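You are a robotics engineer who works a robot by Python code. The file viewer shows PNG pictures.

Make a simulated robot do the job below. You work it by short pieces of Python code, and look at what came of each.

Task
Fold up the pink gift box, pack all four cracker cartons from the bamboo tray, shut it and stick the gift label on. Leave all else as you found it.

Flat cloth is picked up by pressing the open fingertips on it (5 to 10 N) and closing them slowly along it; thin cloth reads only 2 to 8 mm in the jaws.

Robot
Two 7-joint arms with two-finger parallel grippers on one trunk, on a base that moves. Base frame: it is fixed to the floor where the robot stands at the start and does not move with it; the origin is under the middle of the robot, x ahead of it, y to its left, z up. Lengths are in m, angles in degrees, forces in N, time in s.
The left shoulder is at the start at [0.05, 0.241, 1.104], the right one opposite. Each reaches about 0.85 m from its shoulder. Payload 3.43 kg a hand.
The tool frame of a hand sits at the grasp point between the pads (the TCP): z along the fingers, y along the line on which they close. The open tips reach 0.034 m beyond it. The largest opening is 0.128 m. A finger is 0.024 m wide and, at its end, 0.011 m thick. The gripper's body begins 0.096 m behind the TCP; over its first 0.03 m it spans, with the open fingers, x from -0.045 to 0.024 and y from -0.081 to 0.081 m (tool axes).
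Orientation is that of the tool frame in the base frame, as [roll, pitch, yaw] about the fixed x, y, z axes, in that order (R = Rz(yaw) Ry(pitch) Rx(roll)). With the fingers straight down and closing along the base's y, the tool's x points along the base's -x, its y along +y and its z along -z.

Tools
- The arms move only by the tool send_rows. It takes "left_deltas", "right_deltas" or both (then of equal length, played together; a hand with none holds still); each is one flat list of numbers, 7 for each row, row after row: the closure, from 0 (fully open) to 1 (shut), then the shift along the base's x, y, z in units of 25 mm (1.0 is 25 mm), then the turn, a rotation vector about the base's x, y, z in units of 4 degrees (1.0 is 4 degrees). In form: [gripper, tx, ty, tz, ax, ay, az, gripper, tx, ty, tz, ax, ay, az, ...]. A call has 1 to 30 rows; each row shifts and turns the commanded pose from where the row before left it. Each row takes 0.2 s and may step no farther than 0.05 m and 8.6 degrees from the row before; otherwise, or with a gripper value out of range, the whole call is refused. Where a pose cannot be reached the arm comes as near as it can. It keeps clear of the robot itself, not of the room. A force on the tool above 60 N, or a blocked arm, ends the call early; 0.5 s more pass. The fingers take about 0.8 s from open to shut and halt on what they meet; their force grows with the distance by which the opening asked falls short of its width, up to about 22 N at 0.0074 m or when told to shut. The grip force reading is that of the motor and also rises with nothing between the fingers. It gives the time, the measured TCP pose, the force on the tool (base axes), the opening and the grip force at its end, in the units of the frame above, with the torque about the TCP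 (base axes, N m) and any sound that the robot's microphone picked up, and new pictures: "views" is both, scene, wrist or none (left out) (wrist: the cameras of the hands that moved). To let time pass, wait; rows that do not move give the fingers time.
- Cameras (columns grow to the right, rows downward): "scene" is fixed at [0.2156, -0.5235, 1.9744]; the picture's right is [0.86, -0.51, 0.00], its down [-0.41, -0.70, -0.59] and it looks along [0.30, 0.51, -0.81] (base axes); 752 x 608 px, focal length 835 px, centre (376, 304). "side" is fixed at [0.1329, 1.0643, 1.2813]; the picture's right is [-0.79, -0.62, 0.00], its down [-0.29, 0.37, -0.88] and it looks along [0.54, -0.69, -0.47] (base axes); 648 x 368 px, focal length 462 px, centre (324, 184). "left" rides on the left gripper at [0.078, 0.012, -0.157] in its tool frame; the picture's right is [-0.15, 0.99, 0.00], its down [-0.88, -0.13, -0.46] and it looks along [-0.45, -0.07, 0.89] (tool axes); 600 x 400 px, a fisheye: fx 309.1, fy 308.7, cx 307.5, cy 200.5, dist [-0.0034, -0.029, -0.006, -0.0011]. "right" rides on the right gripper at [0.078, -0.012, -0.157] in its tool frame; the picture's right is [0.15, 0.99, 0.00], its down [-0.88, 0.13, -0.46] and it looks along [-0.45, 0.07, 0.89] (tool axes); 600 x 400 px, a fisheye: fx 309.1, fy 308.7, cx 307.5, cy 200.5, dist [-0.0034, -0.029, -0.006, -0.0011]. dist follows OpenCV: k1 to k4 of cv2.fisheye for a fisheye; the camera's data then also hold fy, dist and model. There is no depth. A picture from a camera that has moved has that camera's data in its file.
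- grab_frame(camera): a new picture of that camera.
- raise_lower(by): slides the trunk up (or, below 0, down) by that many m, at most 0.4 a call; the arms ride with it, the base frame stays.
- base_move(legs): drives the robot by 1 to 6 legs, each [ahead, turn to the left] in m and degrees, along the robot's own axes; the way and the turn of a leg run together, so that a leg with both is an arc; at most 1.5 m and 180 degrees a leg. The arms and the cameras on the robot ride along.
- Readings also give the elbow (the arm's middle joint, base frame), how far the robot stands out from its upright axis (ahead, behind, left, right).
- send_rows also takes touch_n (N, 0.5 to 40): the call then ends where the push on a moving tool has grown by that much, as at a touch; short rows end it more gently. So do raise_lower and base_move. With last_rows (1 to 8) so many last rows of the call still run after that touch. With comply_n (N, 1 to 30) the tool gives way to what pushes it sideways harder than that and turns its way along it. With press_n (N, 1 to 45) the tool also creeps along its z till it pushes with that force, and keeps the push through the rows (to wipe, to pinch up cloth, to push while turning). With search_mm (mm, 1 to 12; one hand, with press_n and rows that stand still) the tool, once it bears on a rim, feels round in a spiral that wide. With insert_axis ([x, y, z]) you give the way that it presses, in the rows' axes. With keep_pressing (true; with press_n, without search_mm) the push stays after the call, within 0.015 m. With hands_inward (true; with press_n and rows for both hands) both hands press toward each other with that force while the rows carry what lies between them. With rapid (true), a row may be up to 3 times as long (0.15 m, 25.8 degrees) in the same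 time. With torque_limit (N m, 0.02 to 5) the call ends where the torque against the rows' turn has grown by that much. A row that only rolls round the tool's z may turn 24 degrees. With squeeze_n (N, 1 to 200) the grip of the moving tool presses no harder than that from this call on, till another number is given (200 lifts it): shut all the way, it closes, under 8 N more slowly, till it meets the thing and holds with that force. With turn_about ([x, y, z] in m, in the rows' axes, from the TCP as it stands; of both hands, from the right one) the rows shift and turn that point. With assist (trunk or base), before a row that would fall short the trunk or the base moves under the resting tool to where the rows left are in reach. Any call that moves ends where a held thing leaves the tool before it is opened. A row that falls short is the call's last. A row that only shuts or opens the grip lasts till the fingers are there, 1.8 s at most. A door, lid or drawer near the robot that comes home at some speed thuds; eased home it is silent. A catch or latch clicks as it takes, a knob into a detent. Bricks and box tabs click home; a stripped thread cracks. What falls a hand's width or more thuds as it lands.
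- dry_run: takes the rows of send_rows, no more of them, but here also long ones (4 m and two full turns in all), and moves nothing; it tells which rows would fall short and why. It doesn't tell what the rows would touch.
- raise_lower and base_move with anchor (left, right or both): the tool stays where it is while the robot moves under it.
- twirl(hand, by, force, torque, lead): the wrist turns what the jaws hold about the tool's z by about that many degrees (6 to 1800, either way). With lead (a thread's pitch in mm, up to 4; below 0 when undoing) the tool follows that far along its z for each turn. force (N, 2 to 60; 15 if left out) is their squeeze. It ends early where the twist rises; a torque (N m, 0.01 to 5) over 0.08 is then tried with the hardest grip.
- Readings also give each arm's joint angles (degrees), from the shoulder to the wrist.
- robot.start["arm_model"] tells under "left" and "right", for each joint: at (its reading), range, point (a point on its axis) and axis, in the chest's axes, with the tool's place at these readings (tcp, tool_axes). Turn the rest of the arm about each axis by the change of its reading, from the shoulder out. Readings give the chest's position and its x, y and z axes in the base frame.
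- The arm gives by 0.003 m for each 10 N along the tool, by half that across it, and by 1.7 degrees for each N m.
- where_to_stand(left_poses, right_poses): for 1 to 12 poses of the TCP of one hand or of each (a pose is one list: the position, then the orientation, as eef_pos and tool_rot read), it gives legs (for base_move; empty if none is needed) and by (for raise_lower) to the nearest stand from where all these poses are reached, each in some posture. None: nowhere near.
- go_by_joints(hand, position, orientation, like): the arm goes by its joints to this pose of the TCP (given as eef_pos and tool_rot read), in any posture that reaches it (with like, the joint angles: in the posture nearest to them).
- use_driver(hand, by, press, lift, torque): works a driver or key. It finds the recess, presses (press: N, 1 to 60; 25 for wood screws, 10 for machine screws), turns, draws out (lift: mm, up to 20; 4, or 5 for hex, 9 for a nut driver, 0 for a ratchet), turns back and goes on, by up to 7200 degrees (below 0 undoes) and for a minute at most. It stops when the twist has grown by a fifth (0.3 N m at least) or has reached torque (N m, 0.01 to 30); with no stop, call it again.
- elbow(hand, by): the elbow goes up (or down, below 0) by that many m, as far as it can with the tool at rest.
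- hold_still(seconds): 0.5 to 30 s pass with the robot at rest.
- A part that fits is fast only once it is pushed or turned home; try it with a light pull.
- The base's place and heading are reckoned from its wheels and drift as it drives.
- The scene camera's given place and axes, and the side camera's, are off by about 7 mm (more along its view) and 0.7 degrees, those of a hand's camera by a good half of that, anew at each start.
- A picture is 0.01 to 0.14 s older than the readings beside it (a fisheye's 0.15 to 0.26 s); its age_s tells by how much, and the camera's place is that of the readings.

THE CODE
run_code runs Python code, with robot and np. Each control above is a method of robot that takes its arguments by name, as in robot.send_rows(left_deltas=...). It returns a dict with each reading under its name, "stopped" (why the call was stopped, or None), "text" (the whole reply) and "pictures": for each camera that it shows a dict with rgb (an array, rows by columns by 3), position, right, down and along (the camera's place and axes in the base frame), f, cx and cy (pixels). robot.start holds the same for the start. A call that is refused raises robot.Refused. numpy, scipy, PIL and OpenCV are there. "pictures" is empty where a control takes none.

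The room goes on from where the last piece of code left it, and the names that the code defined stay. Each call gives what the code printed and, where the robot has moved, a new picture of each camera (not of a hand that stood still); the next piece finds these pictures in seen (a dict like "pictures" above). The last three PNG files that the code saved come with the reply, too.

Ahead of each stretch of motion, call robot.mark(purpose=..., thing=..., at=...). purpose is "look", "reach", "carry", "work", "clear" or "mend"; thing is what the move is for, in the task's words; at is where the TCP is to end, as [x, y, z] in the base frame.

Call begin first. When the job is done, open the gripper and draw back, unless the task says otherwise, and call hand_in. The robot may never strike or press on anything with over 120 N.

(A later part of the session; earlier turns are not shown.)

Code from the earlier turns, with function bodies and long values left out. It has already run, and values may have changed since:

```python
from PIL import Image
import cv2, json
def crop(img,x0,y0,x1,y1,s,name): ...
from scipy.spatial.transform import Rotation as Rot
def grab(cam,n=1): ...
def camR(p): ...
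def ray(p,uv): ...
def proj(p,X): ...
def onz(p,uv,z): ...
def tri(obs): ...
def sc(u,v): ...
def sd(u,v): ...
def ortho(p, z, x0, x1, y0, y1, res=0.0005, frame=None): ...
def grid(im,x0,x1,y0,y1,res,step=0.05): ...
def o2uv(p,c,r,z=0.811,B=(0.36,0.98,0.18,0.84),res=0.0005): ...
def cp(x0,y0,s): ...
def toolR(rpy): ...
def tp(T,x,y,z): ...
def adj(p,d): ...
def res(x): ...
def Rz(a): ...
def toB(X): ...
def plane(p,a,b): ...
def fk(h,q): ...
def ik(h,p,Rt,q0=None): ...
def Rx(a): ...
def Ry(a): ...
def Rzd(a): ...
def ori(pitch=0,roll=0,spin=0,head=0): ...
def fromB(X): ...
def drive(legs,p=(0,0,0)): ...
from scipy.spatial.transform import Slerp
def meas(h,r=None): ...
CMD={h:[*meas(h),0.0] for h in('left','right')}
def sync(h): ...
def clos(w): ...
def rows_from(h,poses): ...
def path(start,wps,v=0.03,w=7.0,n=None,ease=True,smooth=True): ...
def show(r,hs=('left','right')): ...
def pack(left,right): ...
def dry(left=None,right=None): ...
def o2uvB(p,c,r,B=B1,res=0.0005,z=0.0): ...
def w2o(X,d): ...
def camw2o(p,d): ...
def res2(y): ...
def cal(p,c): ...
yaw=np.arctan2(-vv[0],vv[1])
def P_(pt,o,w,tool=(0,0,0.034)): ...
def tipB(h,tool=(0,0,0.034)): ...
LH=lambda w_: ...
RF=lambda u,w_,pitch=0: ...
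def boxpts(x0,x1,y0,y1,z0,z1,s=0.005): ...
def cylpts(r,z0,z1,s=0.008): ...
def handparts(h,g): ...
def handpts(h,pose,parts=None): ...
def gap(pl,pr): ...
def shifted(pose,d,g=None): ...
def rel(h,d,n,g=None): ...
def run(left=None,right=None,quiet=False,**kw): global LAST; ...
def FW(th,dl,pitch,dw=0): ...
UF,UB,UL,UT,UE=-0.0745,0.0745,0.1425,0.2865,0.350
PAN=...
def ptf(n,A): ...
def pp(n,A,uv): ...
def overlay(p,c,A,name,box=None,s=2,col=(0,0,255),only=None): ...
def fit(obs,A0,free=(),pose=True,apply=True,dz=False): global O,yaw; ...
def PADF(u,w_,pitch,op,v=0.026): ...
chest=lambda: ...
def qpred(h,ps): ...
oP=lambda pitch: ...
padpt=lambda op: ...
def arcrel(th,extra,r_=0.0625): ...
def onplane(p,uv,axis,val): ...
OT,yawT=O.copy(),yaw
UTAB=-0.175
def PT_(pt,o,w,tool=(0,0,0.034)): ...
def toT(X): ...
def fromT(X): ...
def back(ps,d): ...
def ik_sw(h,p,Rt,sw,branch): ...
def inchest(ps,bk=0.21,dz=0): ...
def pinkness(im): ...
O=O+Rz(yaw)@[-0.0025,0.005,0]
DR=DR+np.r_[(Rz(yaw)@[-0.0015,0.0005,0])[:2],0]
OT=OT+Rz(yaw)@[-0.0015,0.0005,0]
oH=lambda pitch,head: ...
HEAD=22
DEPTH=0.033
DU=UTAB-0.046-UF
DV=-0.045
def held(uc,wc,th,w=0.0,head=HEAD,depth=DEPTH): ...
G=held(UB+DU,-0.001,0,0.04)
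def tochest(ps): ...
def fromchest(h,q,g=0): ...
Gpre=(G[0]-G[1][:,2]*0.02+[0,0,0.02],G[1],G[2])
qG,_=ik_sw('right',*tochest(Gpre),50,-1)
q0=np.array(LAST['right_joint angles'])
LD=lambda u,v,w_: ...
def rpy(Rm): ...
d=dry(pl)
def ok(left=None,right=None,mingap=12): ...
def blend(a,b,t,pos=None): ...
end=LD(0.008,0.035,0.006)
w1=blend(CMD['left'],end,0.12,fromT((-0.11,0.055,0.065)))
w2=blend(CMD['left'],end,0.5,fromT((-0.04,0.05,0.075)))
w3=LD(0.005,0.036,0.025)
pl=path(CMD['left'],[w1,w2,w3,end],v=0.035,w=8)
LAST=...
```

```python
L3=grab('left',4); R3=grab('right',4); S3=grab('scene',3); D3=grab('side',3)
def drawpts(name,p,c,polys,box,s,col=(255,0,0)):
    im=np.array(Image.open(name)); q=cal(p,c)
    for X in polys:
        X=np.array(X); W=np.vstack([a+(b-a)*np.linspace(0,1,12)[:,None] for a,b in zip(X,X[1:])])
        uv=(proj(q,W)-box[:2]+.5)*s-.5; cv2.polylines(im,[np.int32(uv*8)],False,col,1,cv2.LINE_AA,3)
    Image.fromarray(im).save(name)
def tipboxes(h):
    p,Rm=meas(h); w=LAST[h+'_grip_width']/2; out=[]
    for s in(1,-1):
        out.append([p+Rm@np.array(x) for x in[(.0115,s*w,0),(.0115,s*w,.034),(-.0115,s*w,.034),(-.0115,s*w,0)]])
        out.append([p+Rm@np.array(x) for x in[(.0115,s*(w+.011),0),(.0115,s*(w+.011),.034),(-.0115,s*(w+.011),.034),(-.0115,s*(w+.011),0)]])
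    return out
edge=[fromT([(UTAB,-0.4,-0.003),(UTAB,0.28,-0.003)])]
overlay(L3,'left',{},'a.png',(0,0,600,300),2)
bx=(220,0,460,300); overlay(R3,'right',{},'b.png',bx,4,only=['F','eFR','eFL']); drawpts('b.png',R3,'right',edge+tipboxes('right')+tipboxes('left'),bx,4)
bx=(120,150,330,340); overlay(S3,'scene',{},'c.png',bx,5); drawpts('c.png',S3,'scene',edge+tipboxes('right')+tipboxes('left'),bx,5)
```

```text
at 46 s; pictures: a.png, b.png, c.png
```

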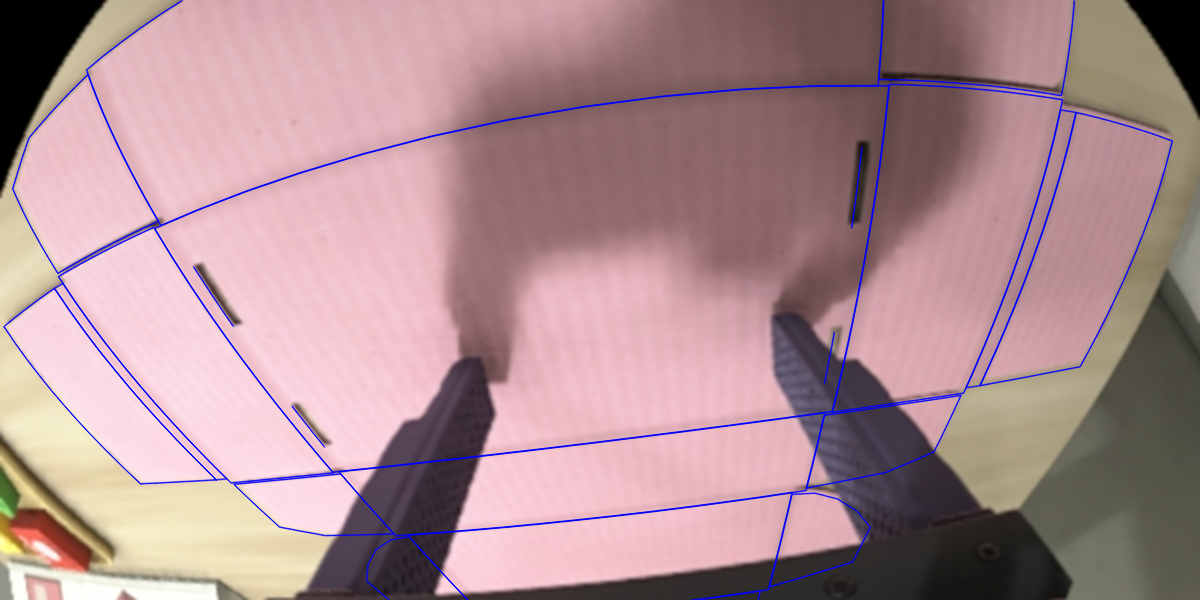

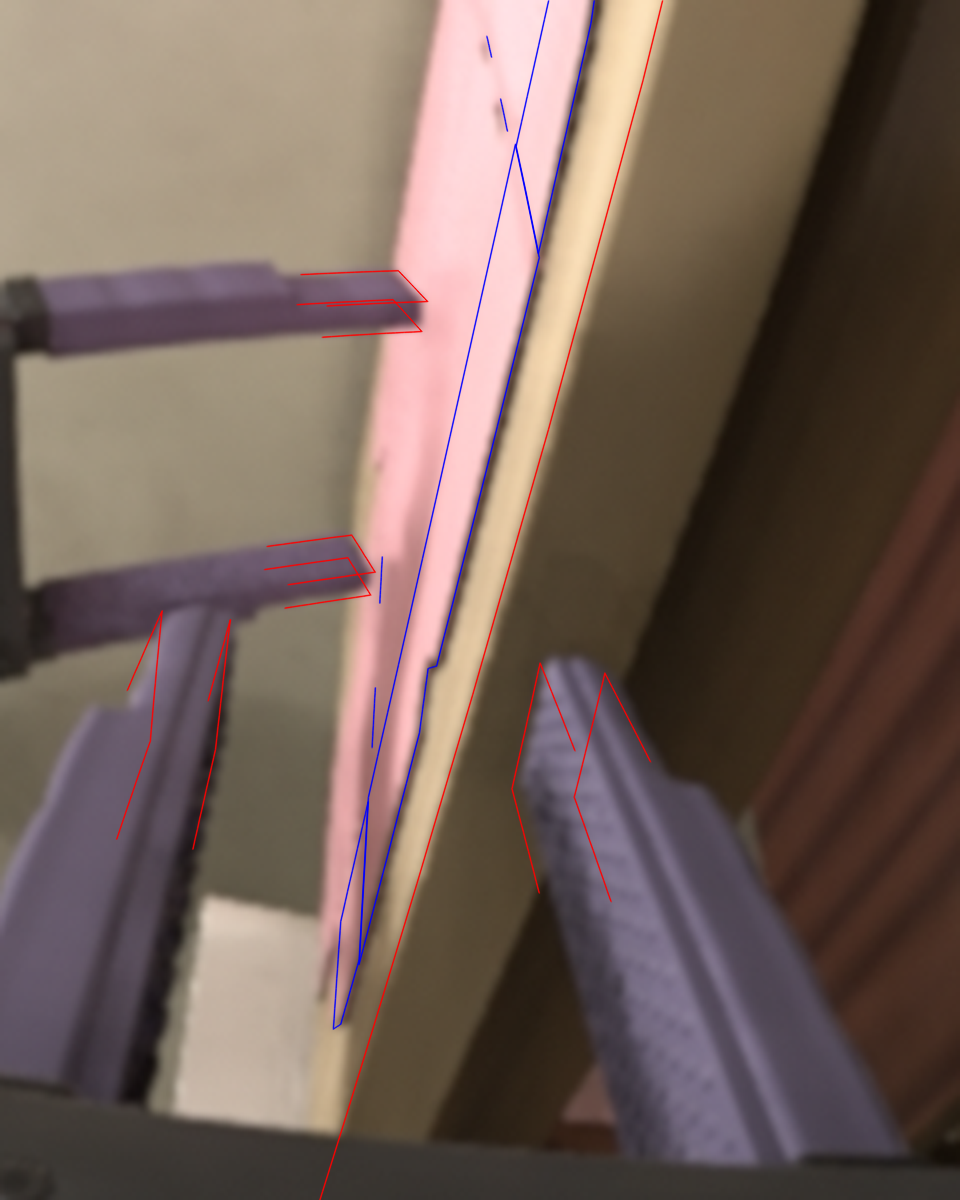

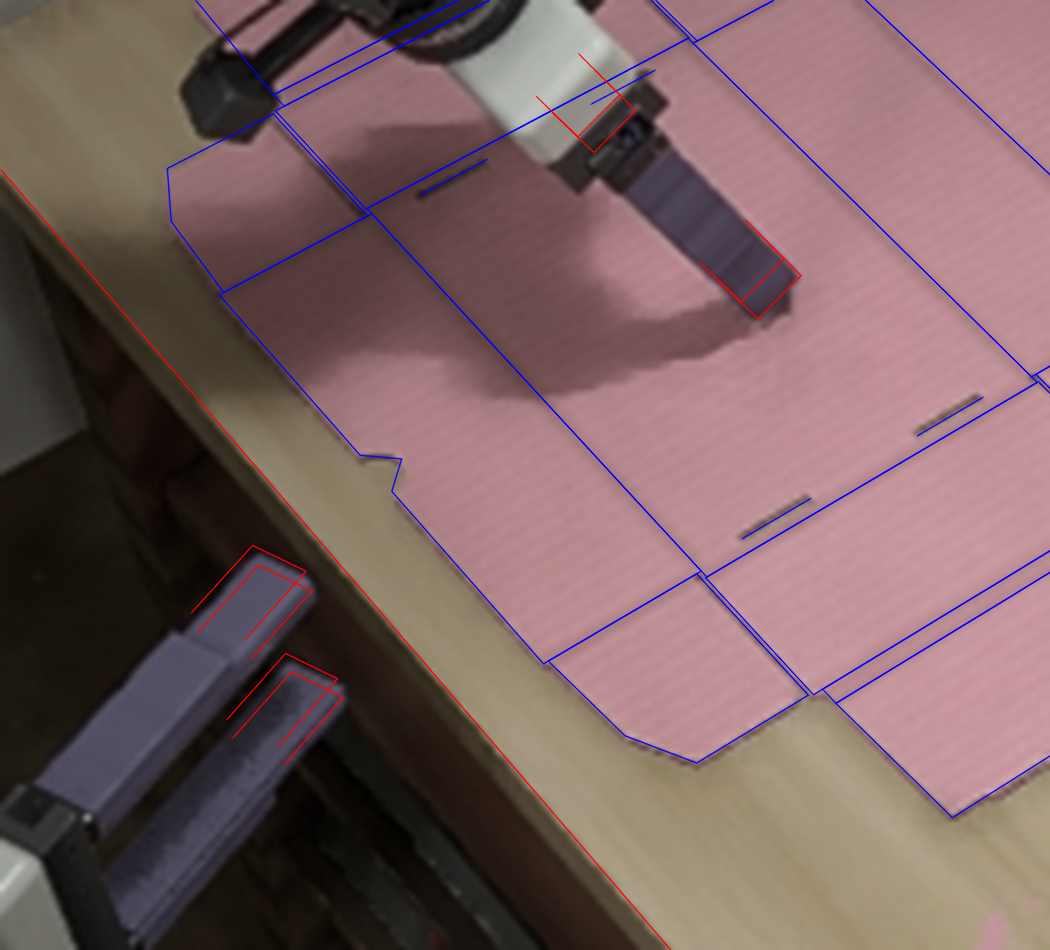

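```python
G=held(UB+DU,-0.001,0,0.05)
d=np.array([DU,DV,0])-toT(O); d[2]=0; d[:2]*=1.012; print(d)
pl=path(CMD['left'],[LD(0.008,0.035,-0.0065)],n=4,ease=False); pr=path(CMD['right'],[G],n=4)
robot.mark(purpose='reach',thing='pink gift box, base panel',at=pl[-1][0].tolist())
r=run(pl,pr)
pl=path(CMD['left'],[(CMD['left'][0]+Rz(yawT)@d,CMD['left'][1],CMD['left'][2])],v=0.015)
if 7<r['left_contact_force'][2]<25 and ok(pl):
    robot.mark(purpose='work',thing='pink gift box, slide it over the table edge',at=pl[-1][0].tolist())
    r=run(left=pl)
```

```text
[-0.1472 -0.0501  0.    ]
t 46.9 stopped: None {}
  left box [0.0041 0.031  0.0363] err mm [-1.   0.5  7.1] ang 0.6 F [-3.7  1.6 12.9] T [0.02 0.06 0.  ] w 0.0999 ff 0.0 q [93, 10, -107, 57, -99, 61, -128]
  right box [-0.2185 -0.063  -0.0003] err mm [ 0.  -0.8  0.7] ang 0.2 F [0.1 1.  0. ] T [0.03 0.01 0.02] w 0.0503 ff 0.1 q [22, 30, -79, 109, -66, -55, 7]
rows 12 min gap 24 | every row is in reach
t 49.7 stopped: None {}
  left box [-0.1393 -0.0176  0.0372] err mm [2.9 2.  8. ] ang 1.2 F [ 4.5  0.7 12.4] T [ 0.07 -0.24 -0.06] w 0.0999 ff 0.1 q [99, 16, -111, 96, -110, 67, -93]
  right box [-0.2181 -0.0627 -0.0008] err mm [ 0.5 -0.4  0.2] ang 0.2 F [ 0.1 -0.5  0.3] T [ 0.01  0.01 -0.01] w 0.0503 ff 0.1 q [22, 30, -79, 109, -67, -55, 7]
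at 50 s; pictures: scene, right, left, side
```

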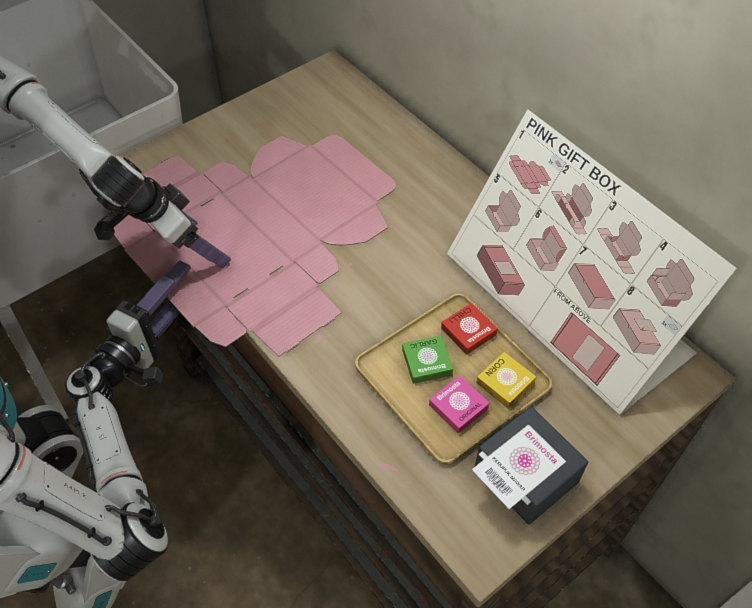

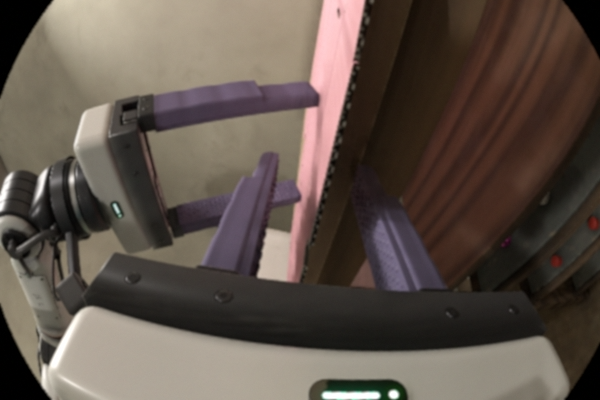

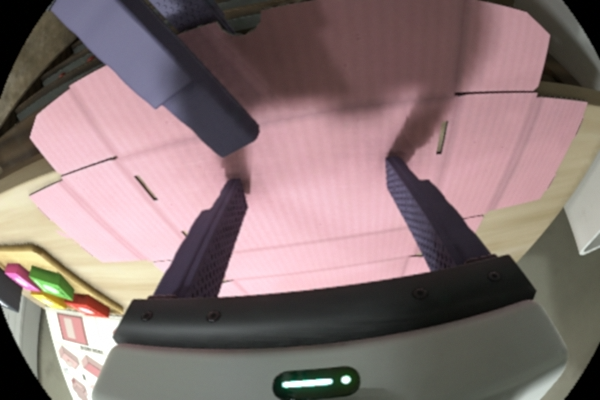

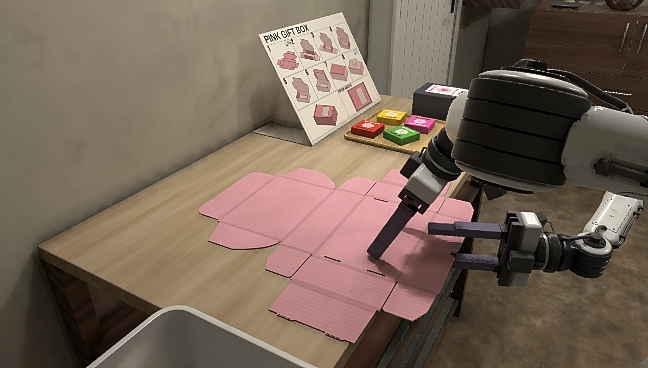

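```python
L4=grab('left',3); S4=grab('scene',3); D4=grab('side',3)
O=fromT([DU+0.025,DV+0.012,0])
A=fit([(L4,'left','base',(-0.0543,-.1093),(136,176)),(L4,'left','base',(-0.024,-.1093),(156,198)),(L4,'left','base',(-0.0543,.1093),(446,121)),(L4,'left','base',(-0.024,.1093),(440,153)),(L4,'left','base',(-.0757,-.114),(117,158)),(L4,'left','base',(-.0757,.114),(456,93)),
(S4,'scene','base',(-0.0543,-.1093),(233.5,296.5)),(S4,'scene','base',(0.0543,-.1093),(282.5,266))],{})
print(toT(O),np.degrees(yaw-yawT))
overlay(L4,'left',{},'a.png',(0,0,600,300),2); overlay(S4,'scene',{},'b.png',(100,120,410,370),4)
```

```text
shift mm [16.   4.3 -0. ] turn 2.7 {} res [[-0.6, 0.3], [-0.6, 2.6], [0.4, -0.3], [0.2, 0.4], [-1.6, 0.2], [1.4, 0.3], [-0.7, 0.6], [-0.7, -1.0]]
[-0.1055 -0.0287  0.    ] 2.699678951448013
at 50 s; pictures: a.png, b.png
```

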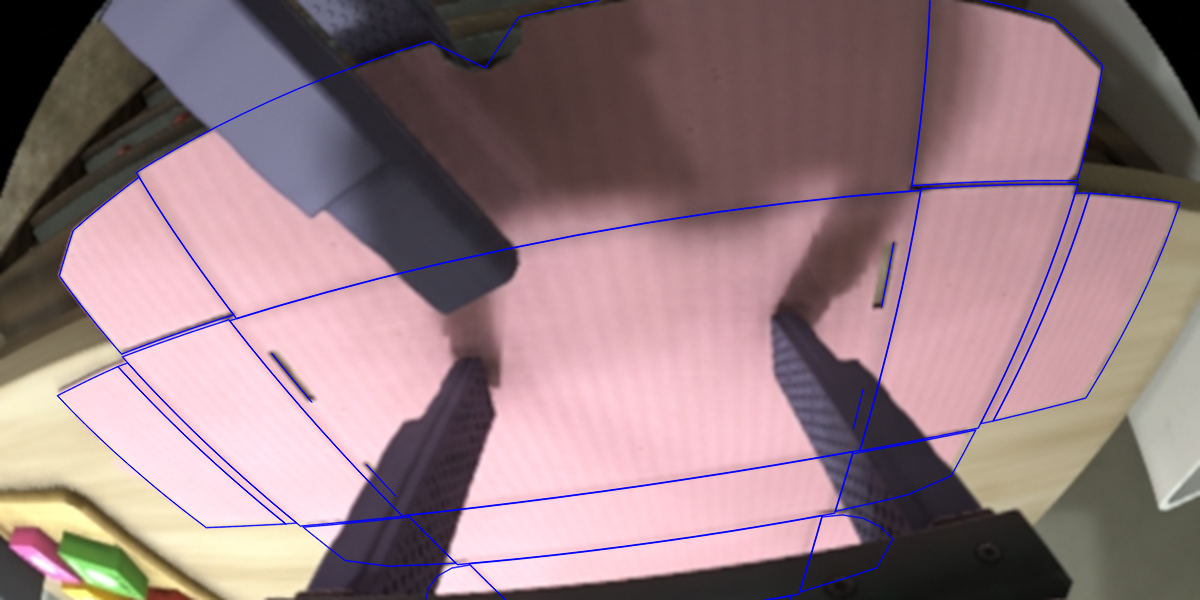

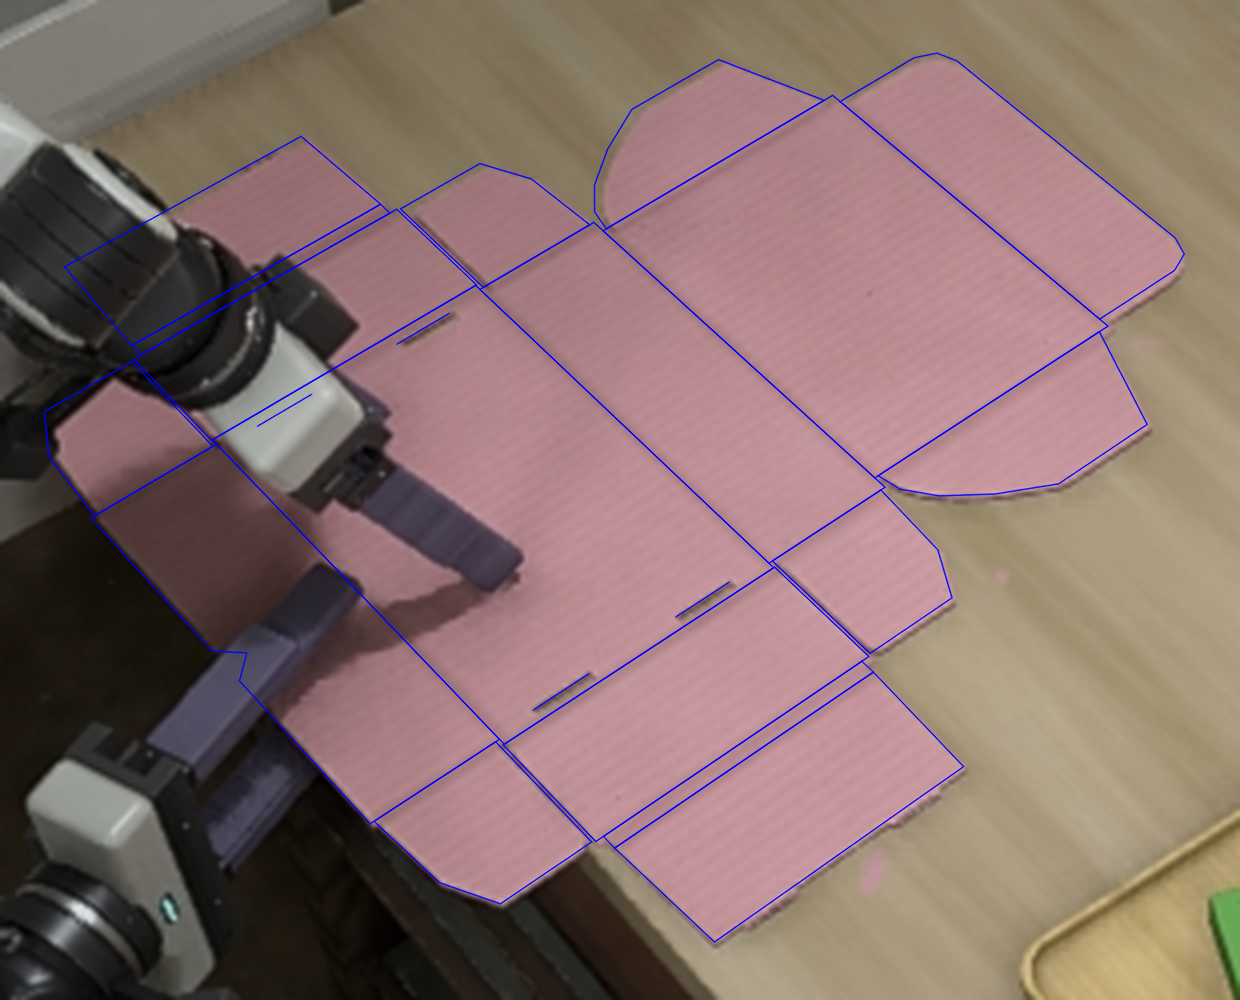

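```python
robot.mark(purpose='reach',thing='pink gift box, front wall',at=CMD['right'][0].tolist())
r=run(right=[shifted(CMD['right'],(0,0,0),1.0)],squeeze_n=200)
print(r['right_grip_width'])
oLp=ori(5,-35,0)
park=PT_((-0.12,0.20,0.21),oLp,0.0)
up=(CMD['left'][0]+[0,0,0.04],CMD['left'][1],CMD['left'][2])
pl=path(CMD['left'],[up,park],v=0.035)
# right: pull straight back and square the blank, starting once the left is off
g0=tuple(CMD['right']); Ob,yb=O.copy(),yaw
def carry(g0,Ob,yb,On,yn):
    Rd=Rz(yn-yb); return (On+Rd@(g0[0]-Ob),Rd@g0[1],g0[2])
On=fromT([DU,-0.035,0]); g1=carry(g0,Ob,yb,On,yawT)
pr=[g0]*2+path(g0,[g1],v=0.012)
if ok(pl,pr):
    robot.mark(purpose='work',thing='pink gift box, slide it over the table edge',at=g1[0].tolist())
    r=run(pl,pr); O,yaw=On,yawT
    L4=grab('left',3); S4=grab('scene',3); D4=grab('side',3); R4=grab('right',3)
    overlay(L4,'left',{},'a.png',(0,0,600,330),2); overlay(S4,'scene',{},'b.png',(90,130,400,390),4)
    print(tipB('right'))
```

```text
t 50.9 stopped: None {}
  left box [-0.0342  0.0172  0.0372] err mm [2.8 1.8 8. ] ang 1.2 F [ 5.6  0.5 10.8] T [ 0.04 -0.19  0.05] w 0.0999 ff 0.0 q [99, 16, -111, 96, -110, 67, -93]
  right box [-0.115  -0.0246 -0.0003] err mm [ 0.2 -0.9  0.7] ang 0.3 F [-0.3  1.3  2.1] T [ 0.01 -0.01  0.01] w 0.0028 ff 21.8 q [22, 30, -79, 109, -67, -55, 7]
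0.0028
rows 11 min gap 40 | every row is in reach
t 54.1 stopped: None {}
  left box [-0.0044  0.2499  0.2379] err mm [1.4 1.3 0.1] ang 0.2 F [-0.2 -0.3 -0.7] T [ 0.01 -0.02  0.02] w 0.0 ff 17.7 q [104, 51, -89, 67, -55, 88, -158]
  right box [-0.156  -0.0218 -0.0016] err mm [ 1.5  0.8 -0.6] ang 0.5 F [-0.7  0.3  2.8] T [-0.01 -0.1  -0.05] w 0.0028 ff 22.3 q [18, 30, -82, 113, -71, -62, 4]
[-0.0818 -0.0115 -0.0014]
at 54 s; pictures: scene, right, left, side, a.png, b.png
```

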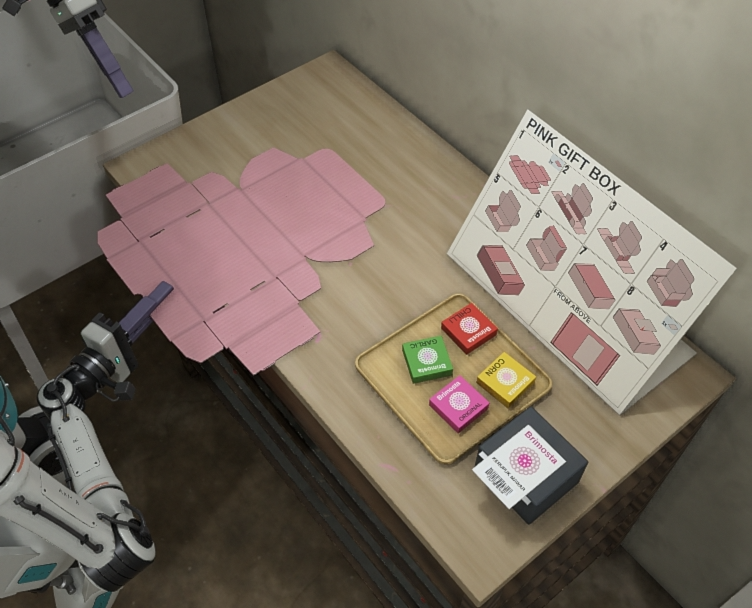

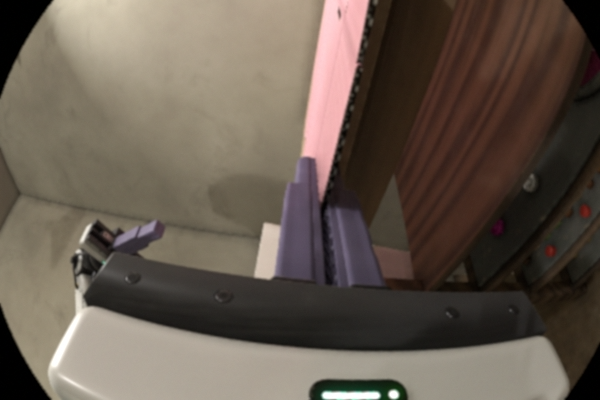

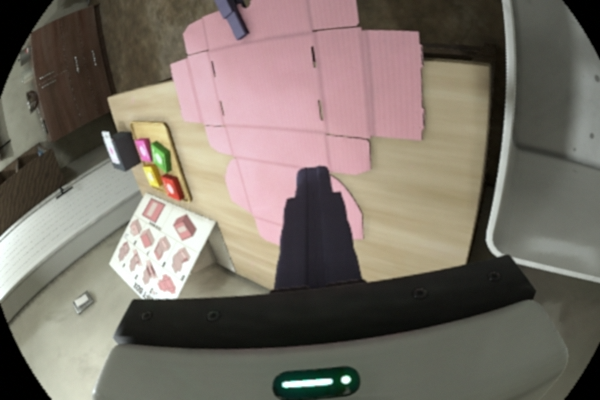

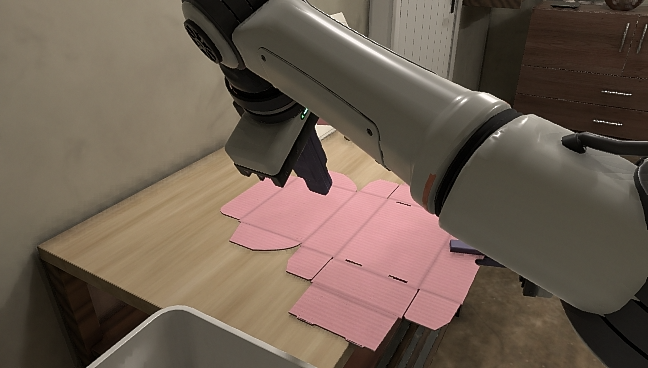

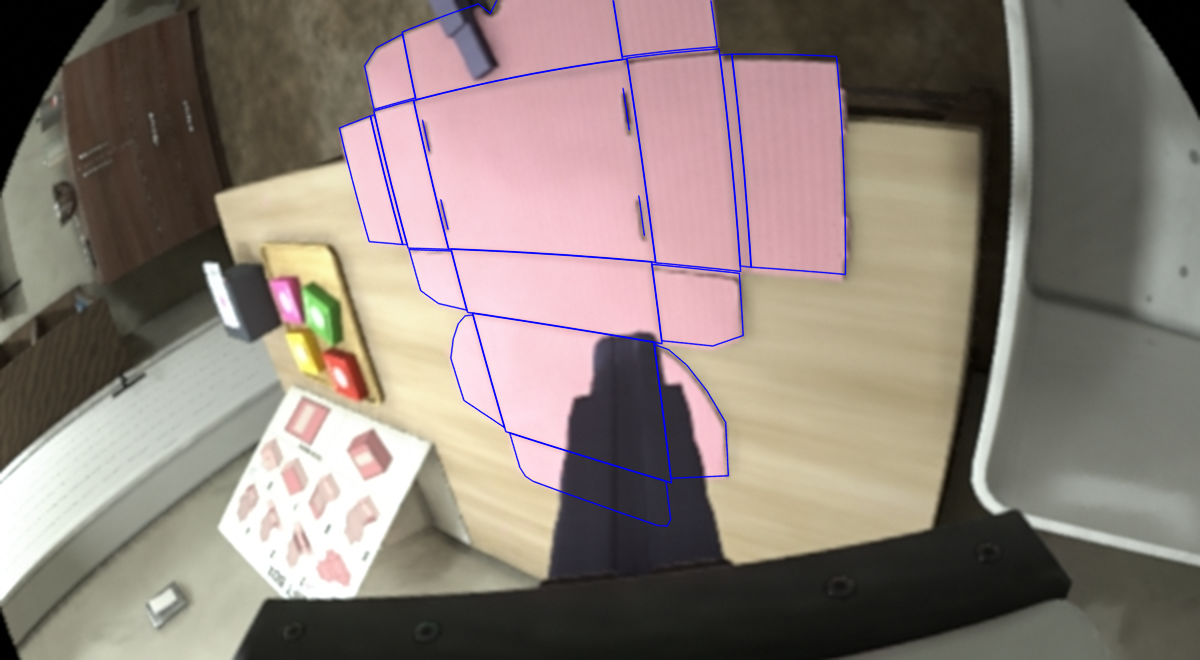

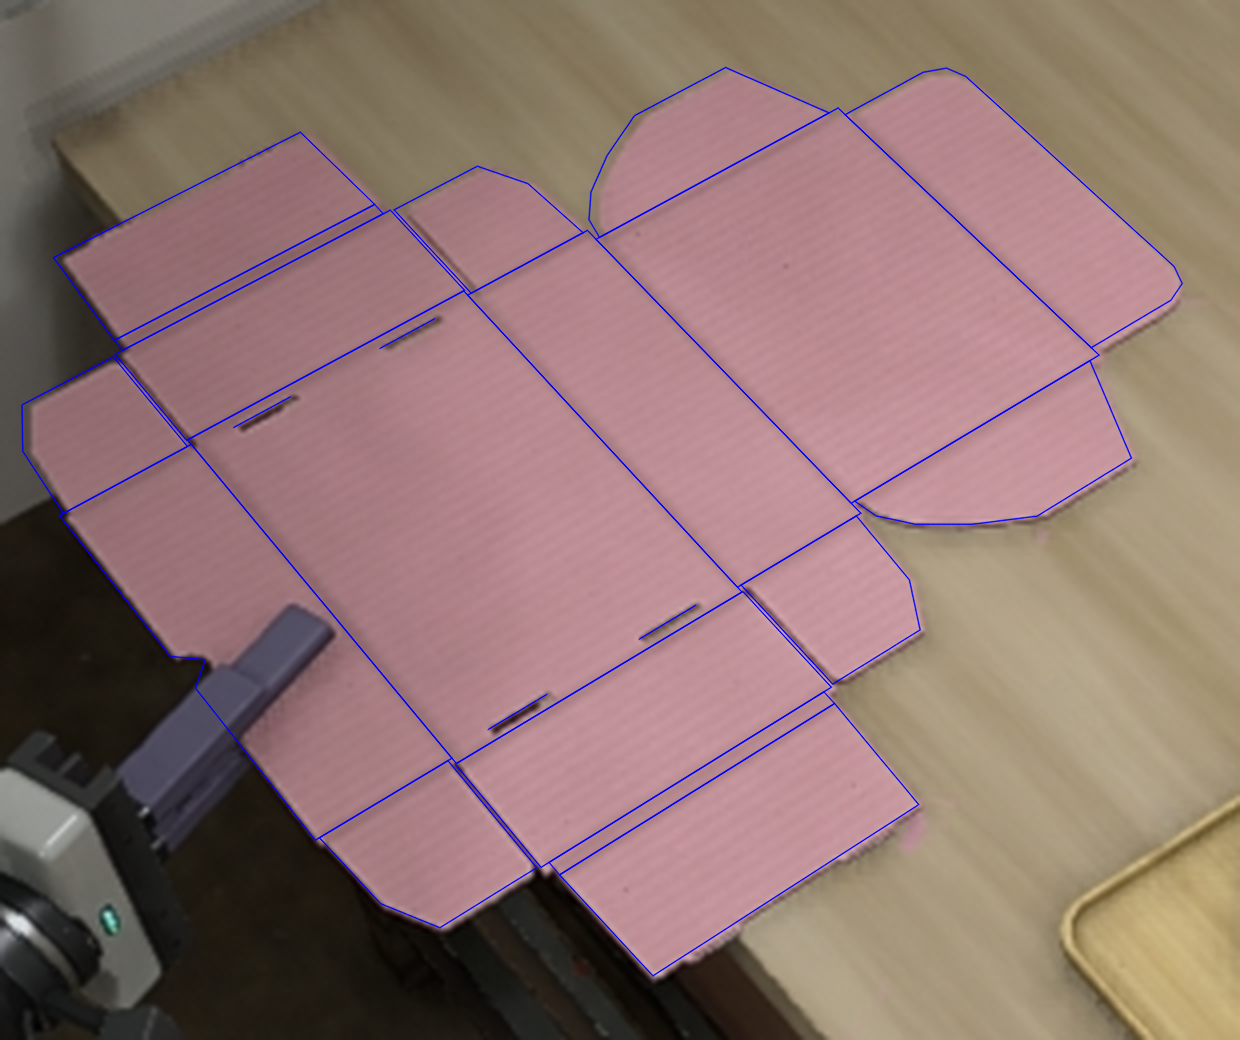

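```python
O=O+Rz(yaw)@[0.001,-0.001,0]; DU=toT(O)[0]; DV=toT(O)[1]; print(DU,DV)
c=tuple(CMD['right'])
G=(c[0]+c[1][:,2]*0.0425+[0,0,0.001],c[1],clos(0.014))
pr=[shifted(c,(0,0,0.0005),clos(0.014))]*2+path((c[0]+[0,0,.0005],c[1],clos(0.014)),[G],v=0.015)
print(toT(G[0]+G[1]@[0,0,.034]),toT(G[0]+G[1]@[0.012,0,.034]),toB(G[0]+G[1]@[0.026,0,-.096]))
robot.mark(purpose='reach',thing='pink gift box, base panel',at=G[0].tolist())
r=run(right=pr)
r=run(right=[shifted(CMD['right'],(0,0,0),1.0)])
print(tipB('right'))
```

```text
-0.14549999999999996 -0.03600000000000001
[-0.1896 -0.0334  0.    ] [-0.1856 -0.0447  0.    ] [-0.1582 -0.0649  0.    ]
t 57.1 stopped: None {}
  left box [0.0239 0.2564 0.2374] err mm [ 1.4  1.  -0.4] ang 0.2 F [-0.3 -0.8  0. ] T [-0.02  0.01 -0.02] w 0.0 ff 17.1 q [104, 51, -89, 67, -55, 88, -158]
  right box [-0.0756 -0.0104 -0.    ] err mm [ 0.5 -1.8 -0. ] ang 0.3 F [-0.1  0.6  0.6] T [-0.02  0.01  0.02] w 0.0138 ff 0.1 q [22, 26, -80, 108, -66, -59, 5]
t 57.6 stopped: None {}
  left box [0.0239 0.2565 0.2374] err mm [ 1.4  1.1 -0.4] ang 0.2 F [-0.7  0.6  1.1] T [ 0.    0.01 -0.02] w 0.0 ff 16.5 q [104, 51, -89, 67, -55, 88, -158]
  right box [-0.0772 -0.009   0.0001] err mm [-1.  -0.4  0.1] ang 0.1 F [ 0.6 -0.1  0.4] T [-0.04  0.03 -0.02] w 0.0029 ff 22.5 q [22, 26, -80, 108, -66, -59, 5]
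[-0.0451  0.0022  0.0001]
at 58 s; pictures: scene, right, side
```

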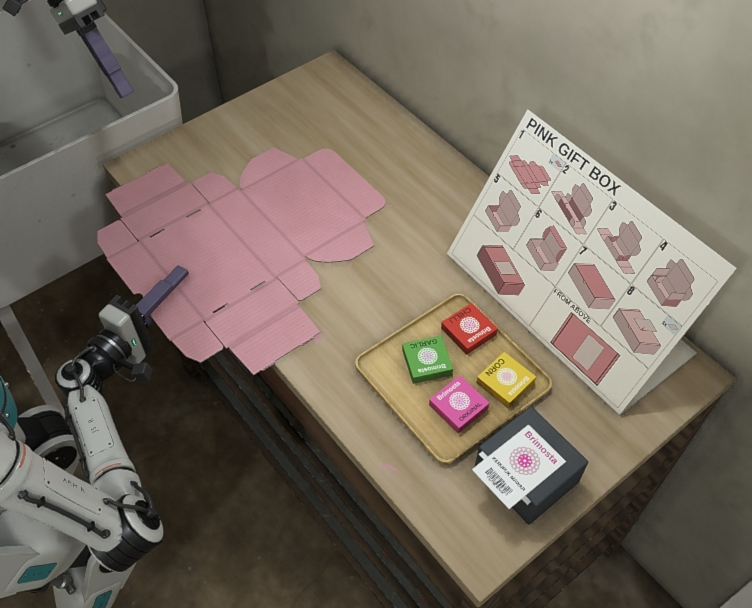

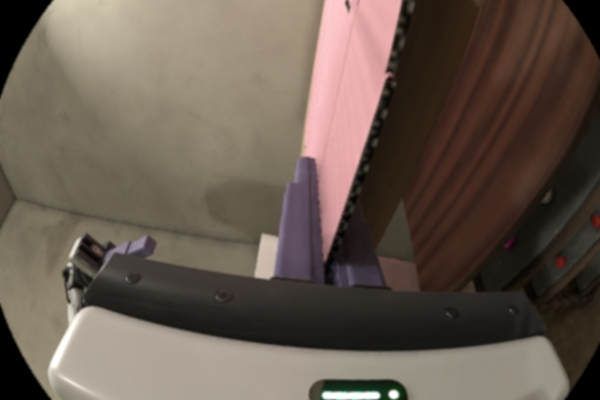

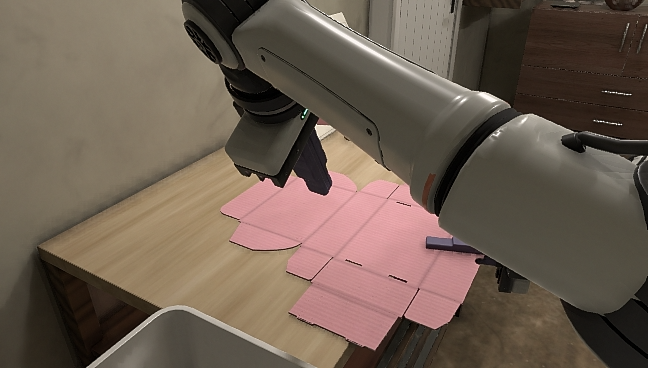

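```python
G0=tuple(CMD['right']); uc0=UB+DU
def swing(uc,wc,th,dv=0,g0=None):
    g0=g0 or G0; Rw=Rz(yawT)@Ry(th)@Rz(yawT).T
    return (fromT([uc,DV+dv,wc])+Rw@(g0[0]-fromT([uc0,DV,0])),Rw@g0[1],g0[2])
def curve(f,keys,n):
    keys=np.array(keys,float); s=np.linspace(0,1,len(keys)); sp=np.ones(n); sp[0]=sp[-1]=.45; t=np.cumsum(sp)/sp.sum()
    return [f(*[np.interp(tt,s,keys[:,j]) for j in range(keys.shape[1])]) for tt in t]
pr=curve(swing,[(uc0,0,0),(-0.08,0.004,10),(-0.09,0.004,20),(-0.10,0.004,30),(-0.115,0.004,40)],8)
pr2=curve(swing,[(-0.115,0.004,40),(-0.14,0.004,52),(-0.165,0.004,64),(-0.19,0.004,76),(-0.212,0.002,87)],9)
ok(None,pr+pr2+[swing(-0.21,-0.015,87),swing(-0.206,-0.03,87)])
if ok(None,pr):
    robot.mark(purpose='work',thing='pink gift box, back wall crease',at=pr[-1][0].tolist())
    r=run(right=pr+pr[-1:]*2); print(r['right_mean force'])
```

```text
rows 19 min gap 231 | every row is in reach
rows 8 min gap 256 | every row is in reach
t 59.7 stopped: None {}
  left box [0.0236 0.2564 0.2377] err mm [ 1.1  0.9 -0.1] ang 0.2 F [-0.1  0.   0.7] T [ 0.03 -0.02 -0.01] w 0.0 ff 16.5 q [104, 51, -89, 67, -55, 88, -158]
  right box [-0.0852 -0.0093  0.1021] err mm [-0.3 -0.7  1.2] ang 1.2 F [-0.6 -0.8  2.3] T [ 0.05 -0.57 -0.18] w 0.0032 ff 22.5 q [38, 18, -58, 132, 8, -94, -29]
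[0.2, -0.45, 1.53]
at 60 s; pictures: scene, right, side
```

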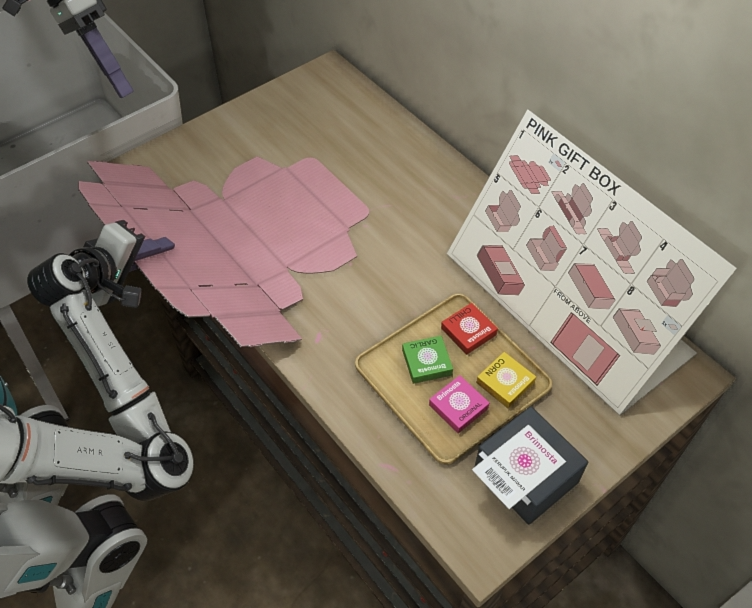

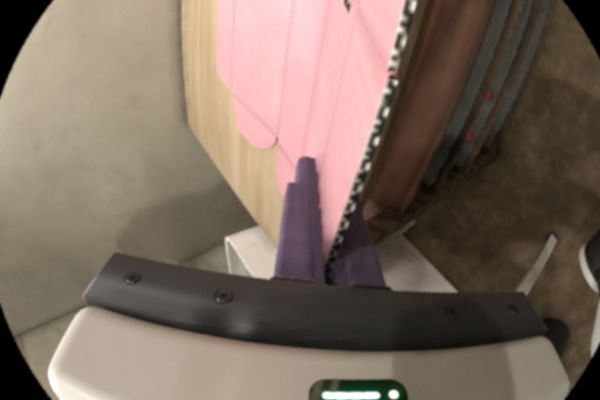

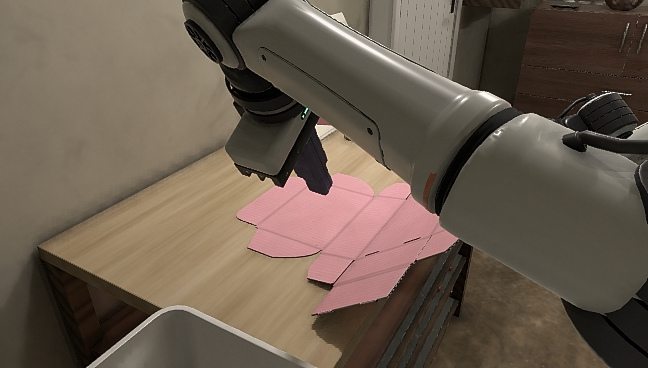

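```python
def ptf(n,A):
    par,p,ax,_=PAN[n]
    if par is None:
        Rb=Ry(A.get('pitch',0))@Rx(A.get('roll',0)); pv=np.array([UB,0,0])
        return Rb,pv-Rb@pv+[A.get('du',0)/1000,A.get('dv',0)/1000,A.get('dw',0)/1000]
    R0_,t0=ptf(par,A); Ri=Rot.from_rotvec(np.array(ax,float)*np.radians(A.get(n,0))).as_matrix(); p=np.array([*p,0.])
    return R0_@Ri,t0+R0_@(p-Ri@p)
S5=grab('scene',3); D5=grab('side',3); L5=grab('left',3)
A={'pitch':39,'du':(-0.115-uc0)*1000,'dw':8,'B':33,'lid':4}
overlay(S5,'scene',A,'a.png',(60,140,390,370),4); overlay(D5,'side',A,'b.png',(220,160,480,330),5); overlay(L5,'left',A,'c.png',(130,0,480,280),3)
```

```text
at 60 s; pictures: a.png, b.png, c.png
```

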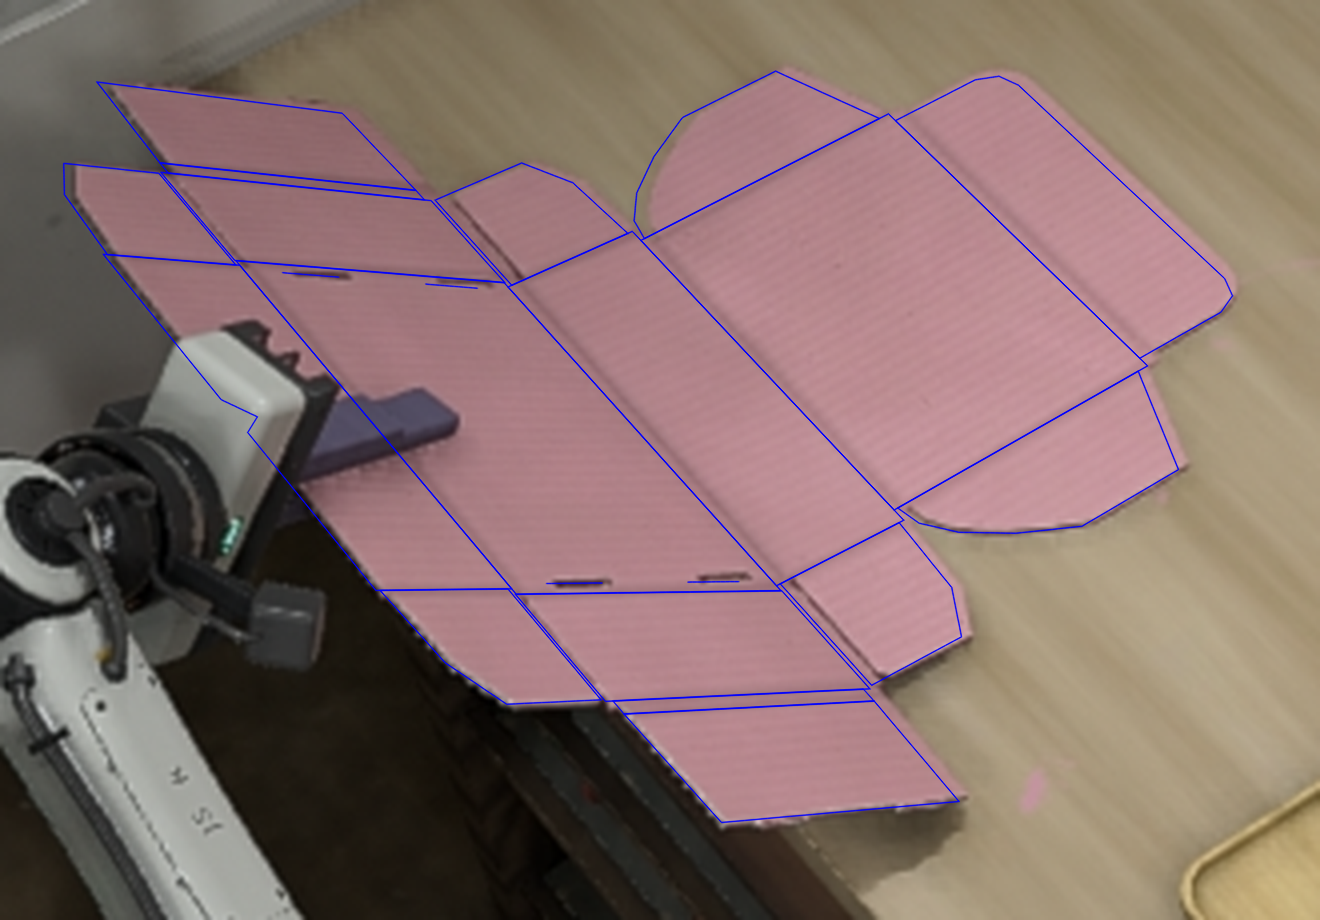

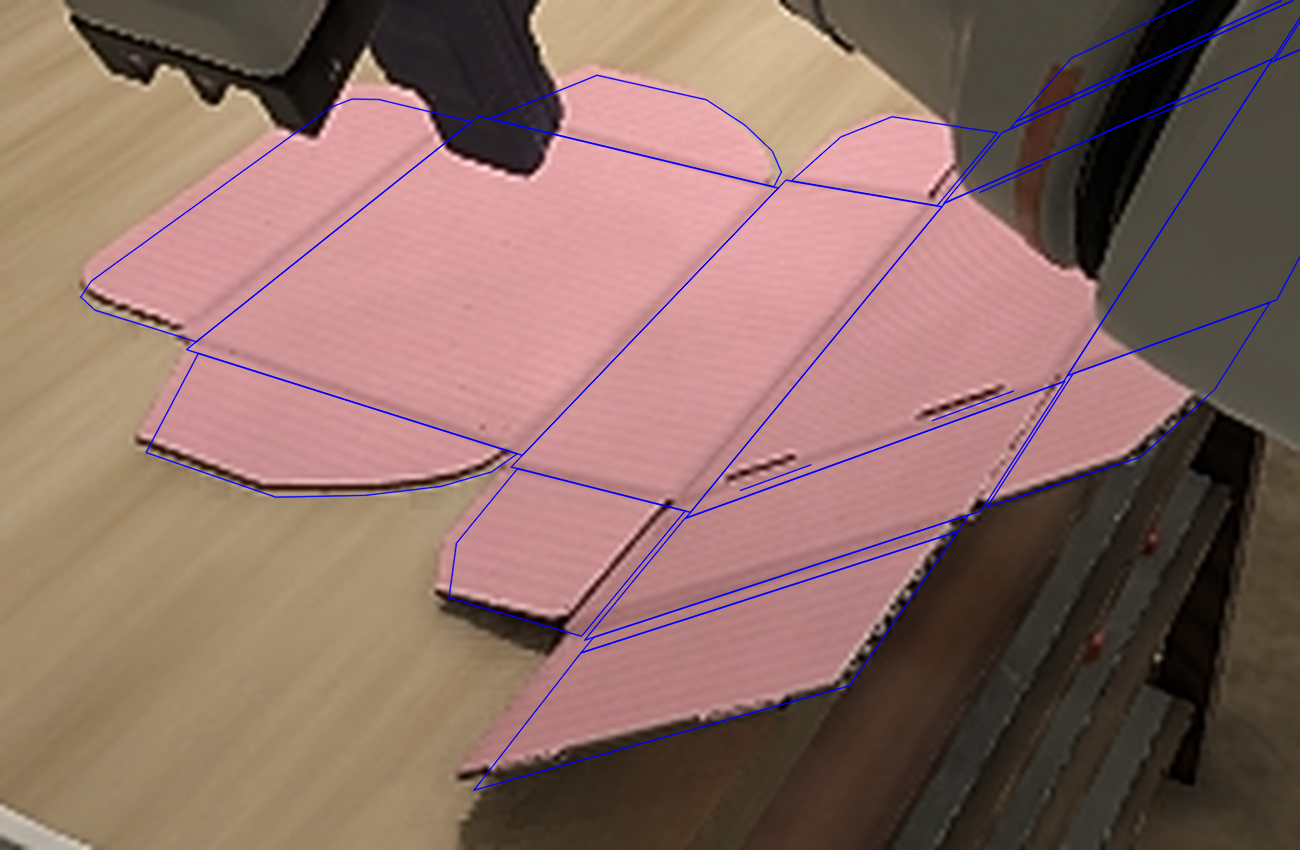

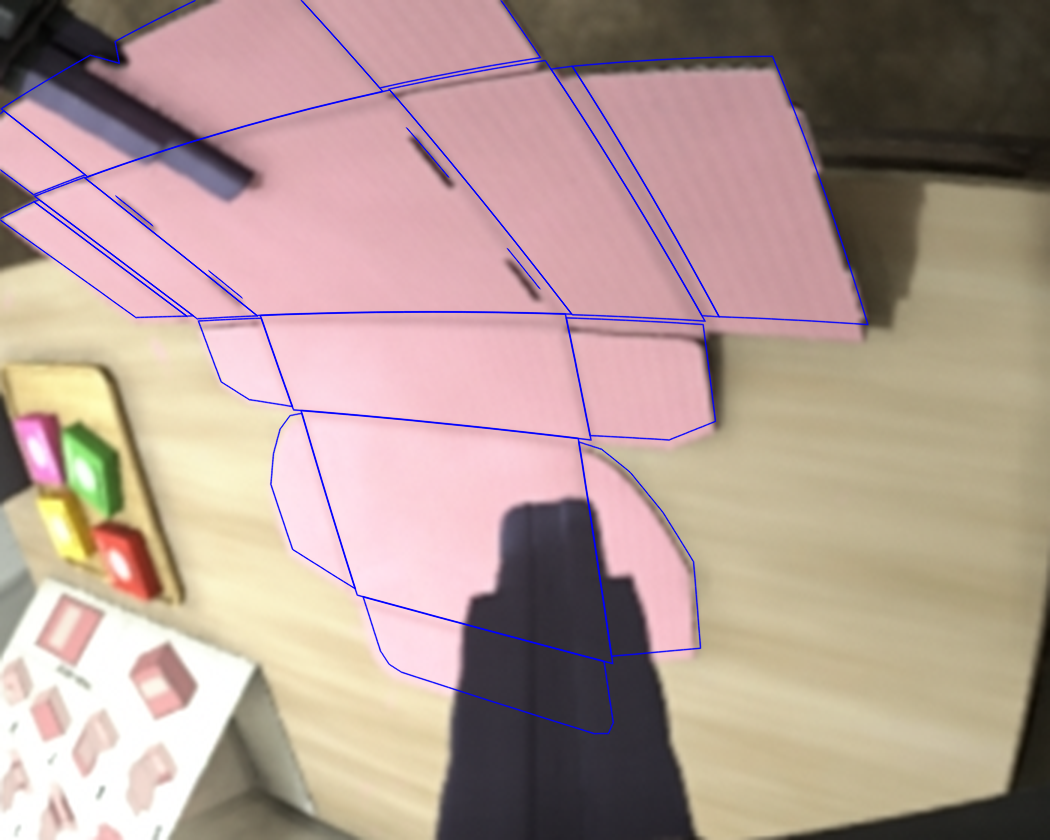

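```python
pr=curve(swing,[(-0.115,0.004,40),(-0.14,-0.001,52),(-0.165,-0.001,64),(-0.19,0.0,76),(-0.215,0.0,87),(-0.228,-0.004,95),(-0.228,-0.012,99)],13)
if ok(None,pr):
    robot.mark(purpose='work',thing='pink gift box, back wall crease',at=pr[-1][0].tolist())
    r=run(right=pr+pr[-1:]*2); print(r['right_mean force'])
    S5=grab('scene',3); D5=grab('side',3); L5=grab('left',3)
    A={'pitch':96,'du':(-0.221-uc0)*1000,'dw':-10,'B':108,'lid':0}
    overlay(S5,'scene',A,'a.png',(60,140,390,390),4); overlay(D5,'side',A,'b.png',(220,120,520,360),4); overlay(L5,'left',A,'c.png',(130,0,480,280),3)
```

```text
rows 13 min gap 226 | every row is in reach
t 62.8 stopped: None {}
  left box [0.0238 0.2566 0.2378] err mm [1.2 1.1 0. ] ang 0.2 F [-0.2  0.2 -0.1] T [ 0.01 -0.05  0.01] w 0.0 ff 17.0 q [104, 51, -89, 67, -55, 88, -158]
  right box [-0.0597 -0.008   0.139 ] err mm [-0.8  0.7  2.1] ang 0.5 F [0.7 1.1 4.3] T [ 0.03 -0.16 -0.01] w 0.0029 ff 22.2 q [74, 12, -54, 82, 85, -104, -24]
[0.12, 0.85, 4.09]
at 63 s; pictures: scene, right, side, a.png, b.png, c.png
```

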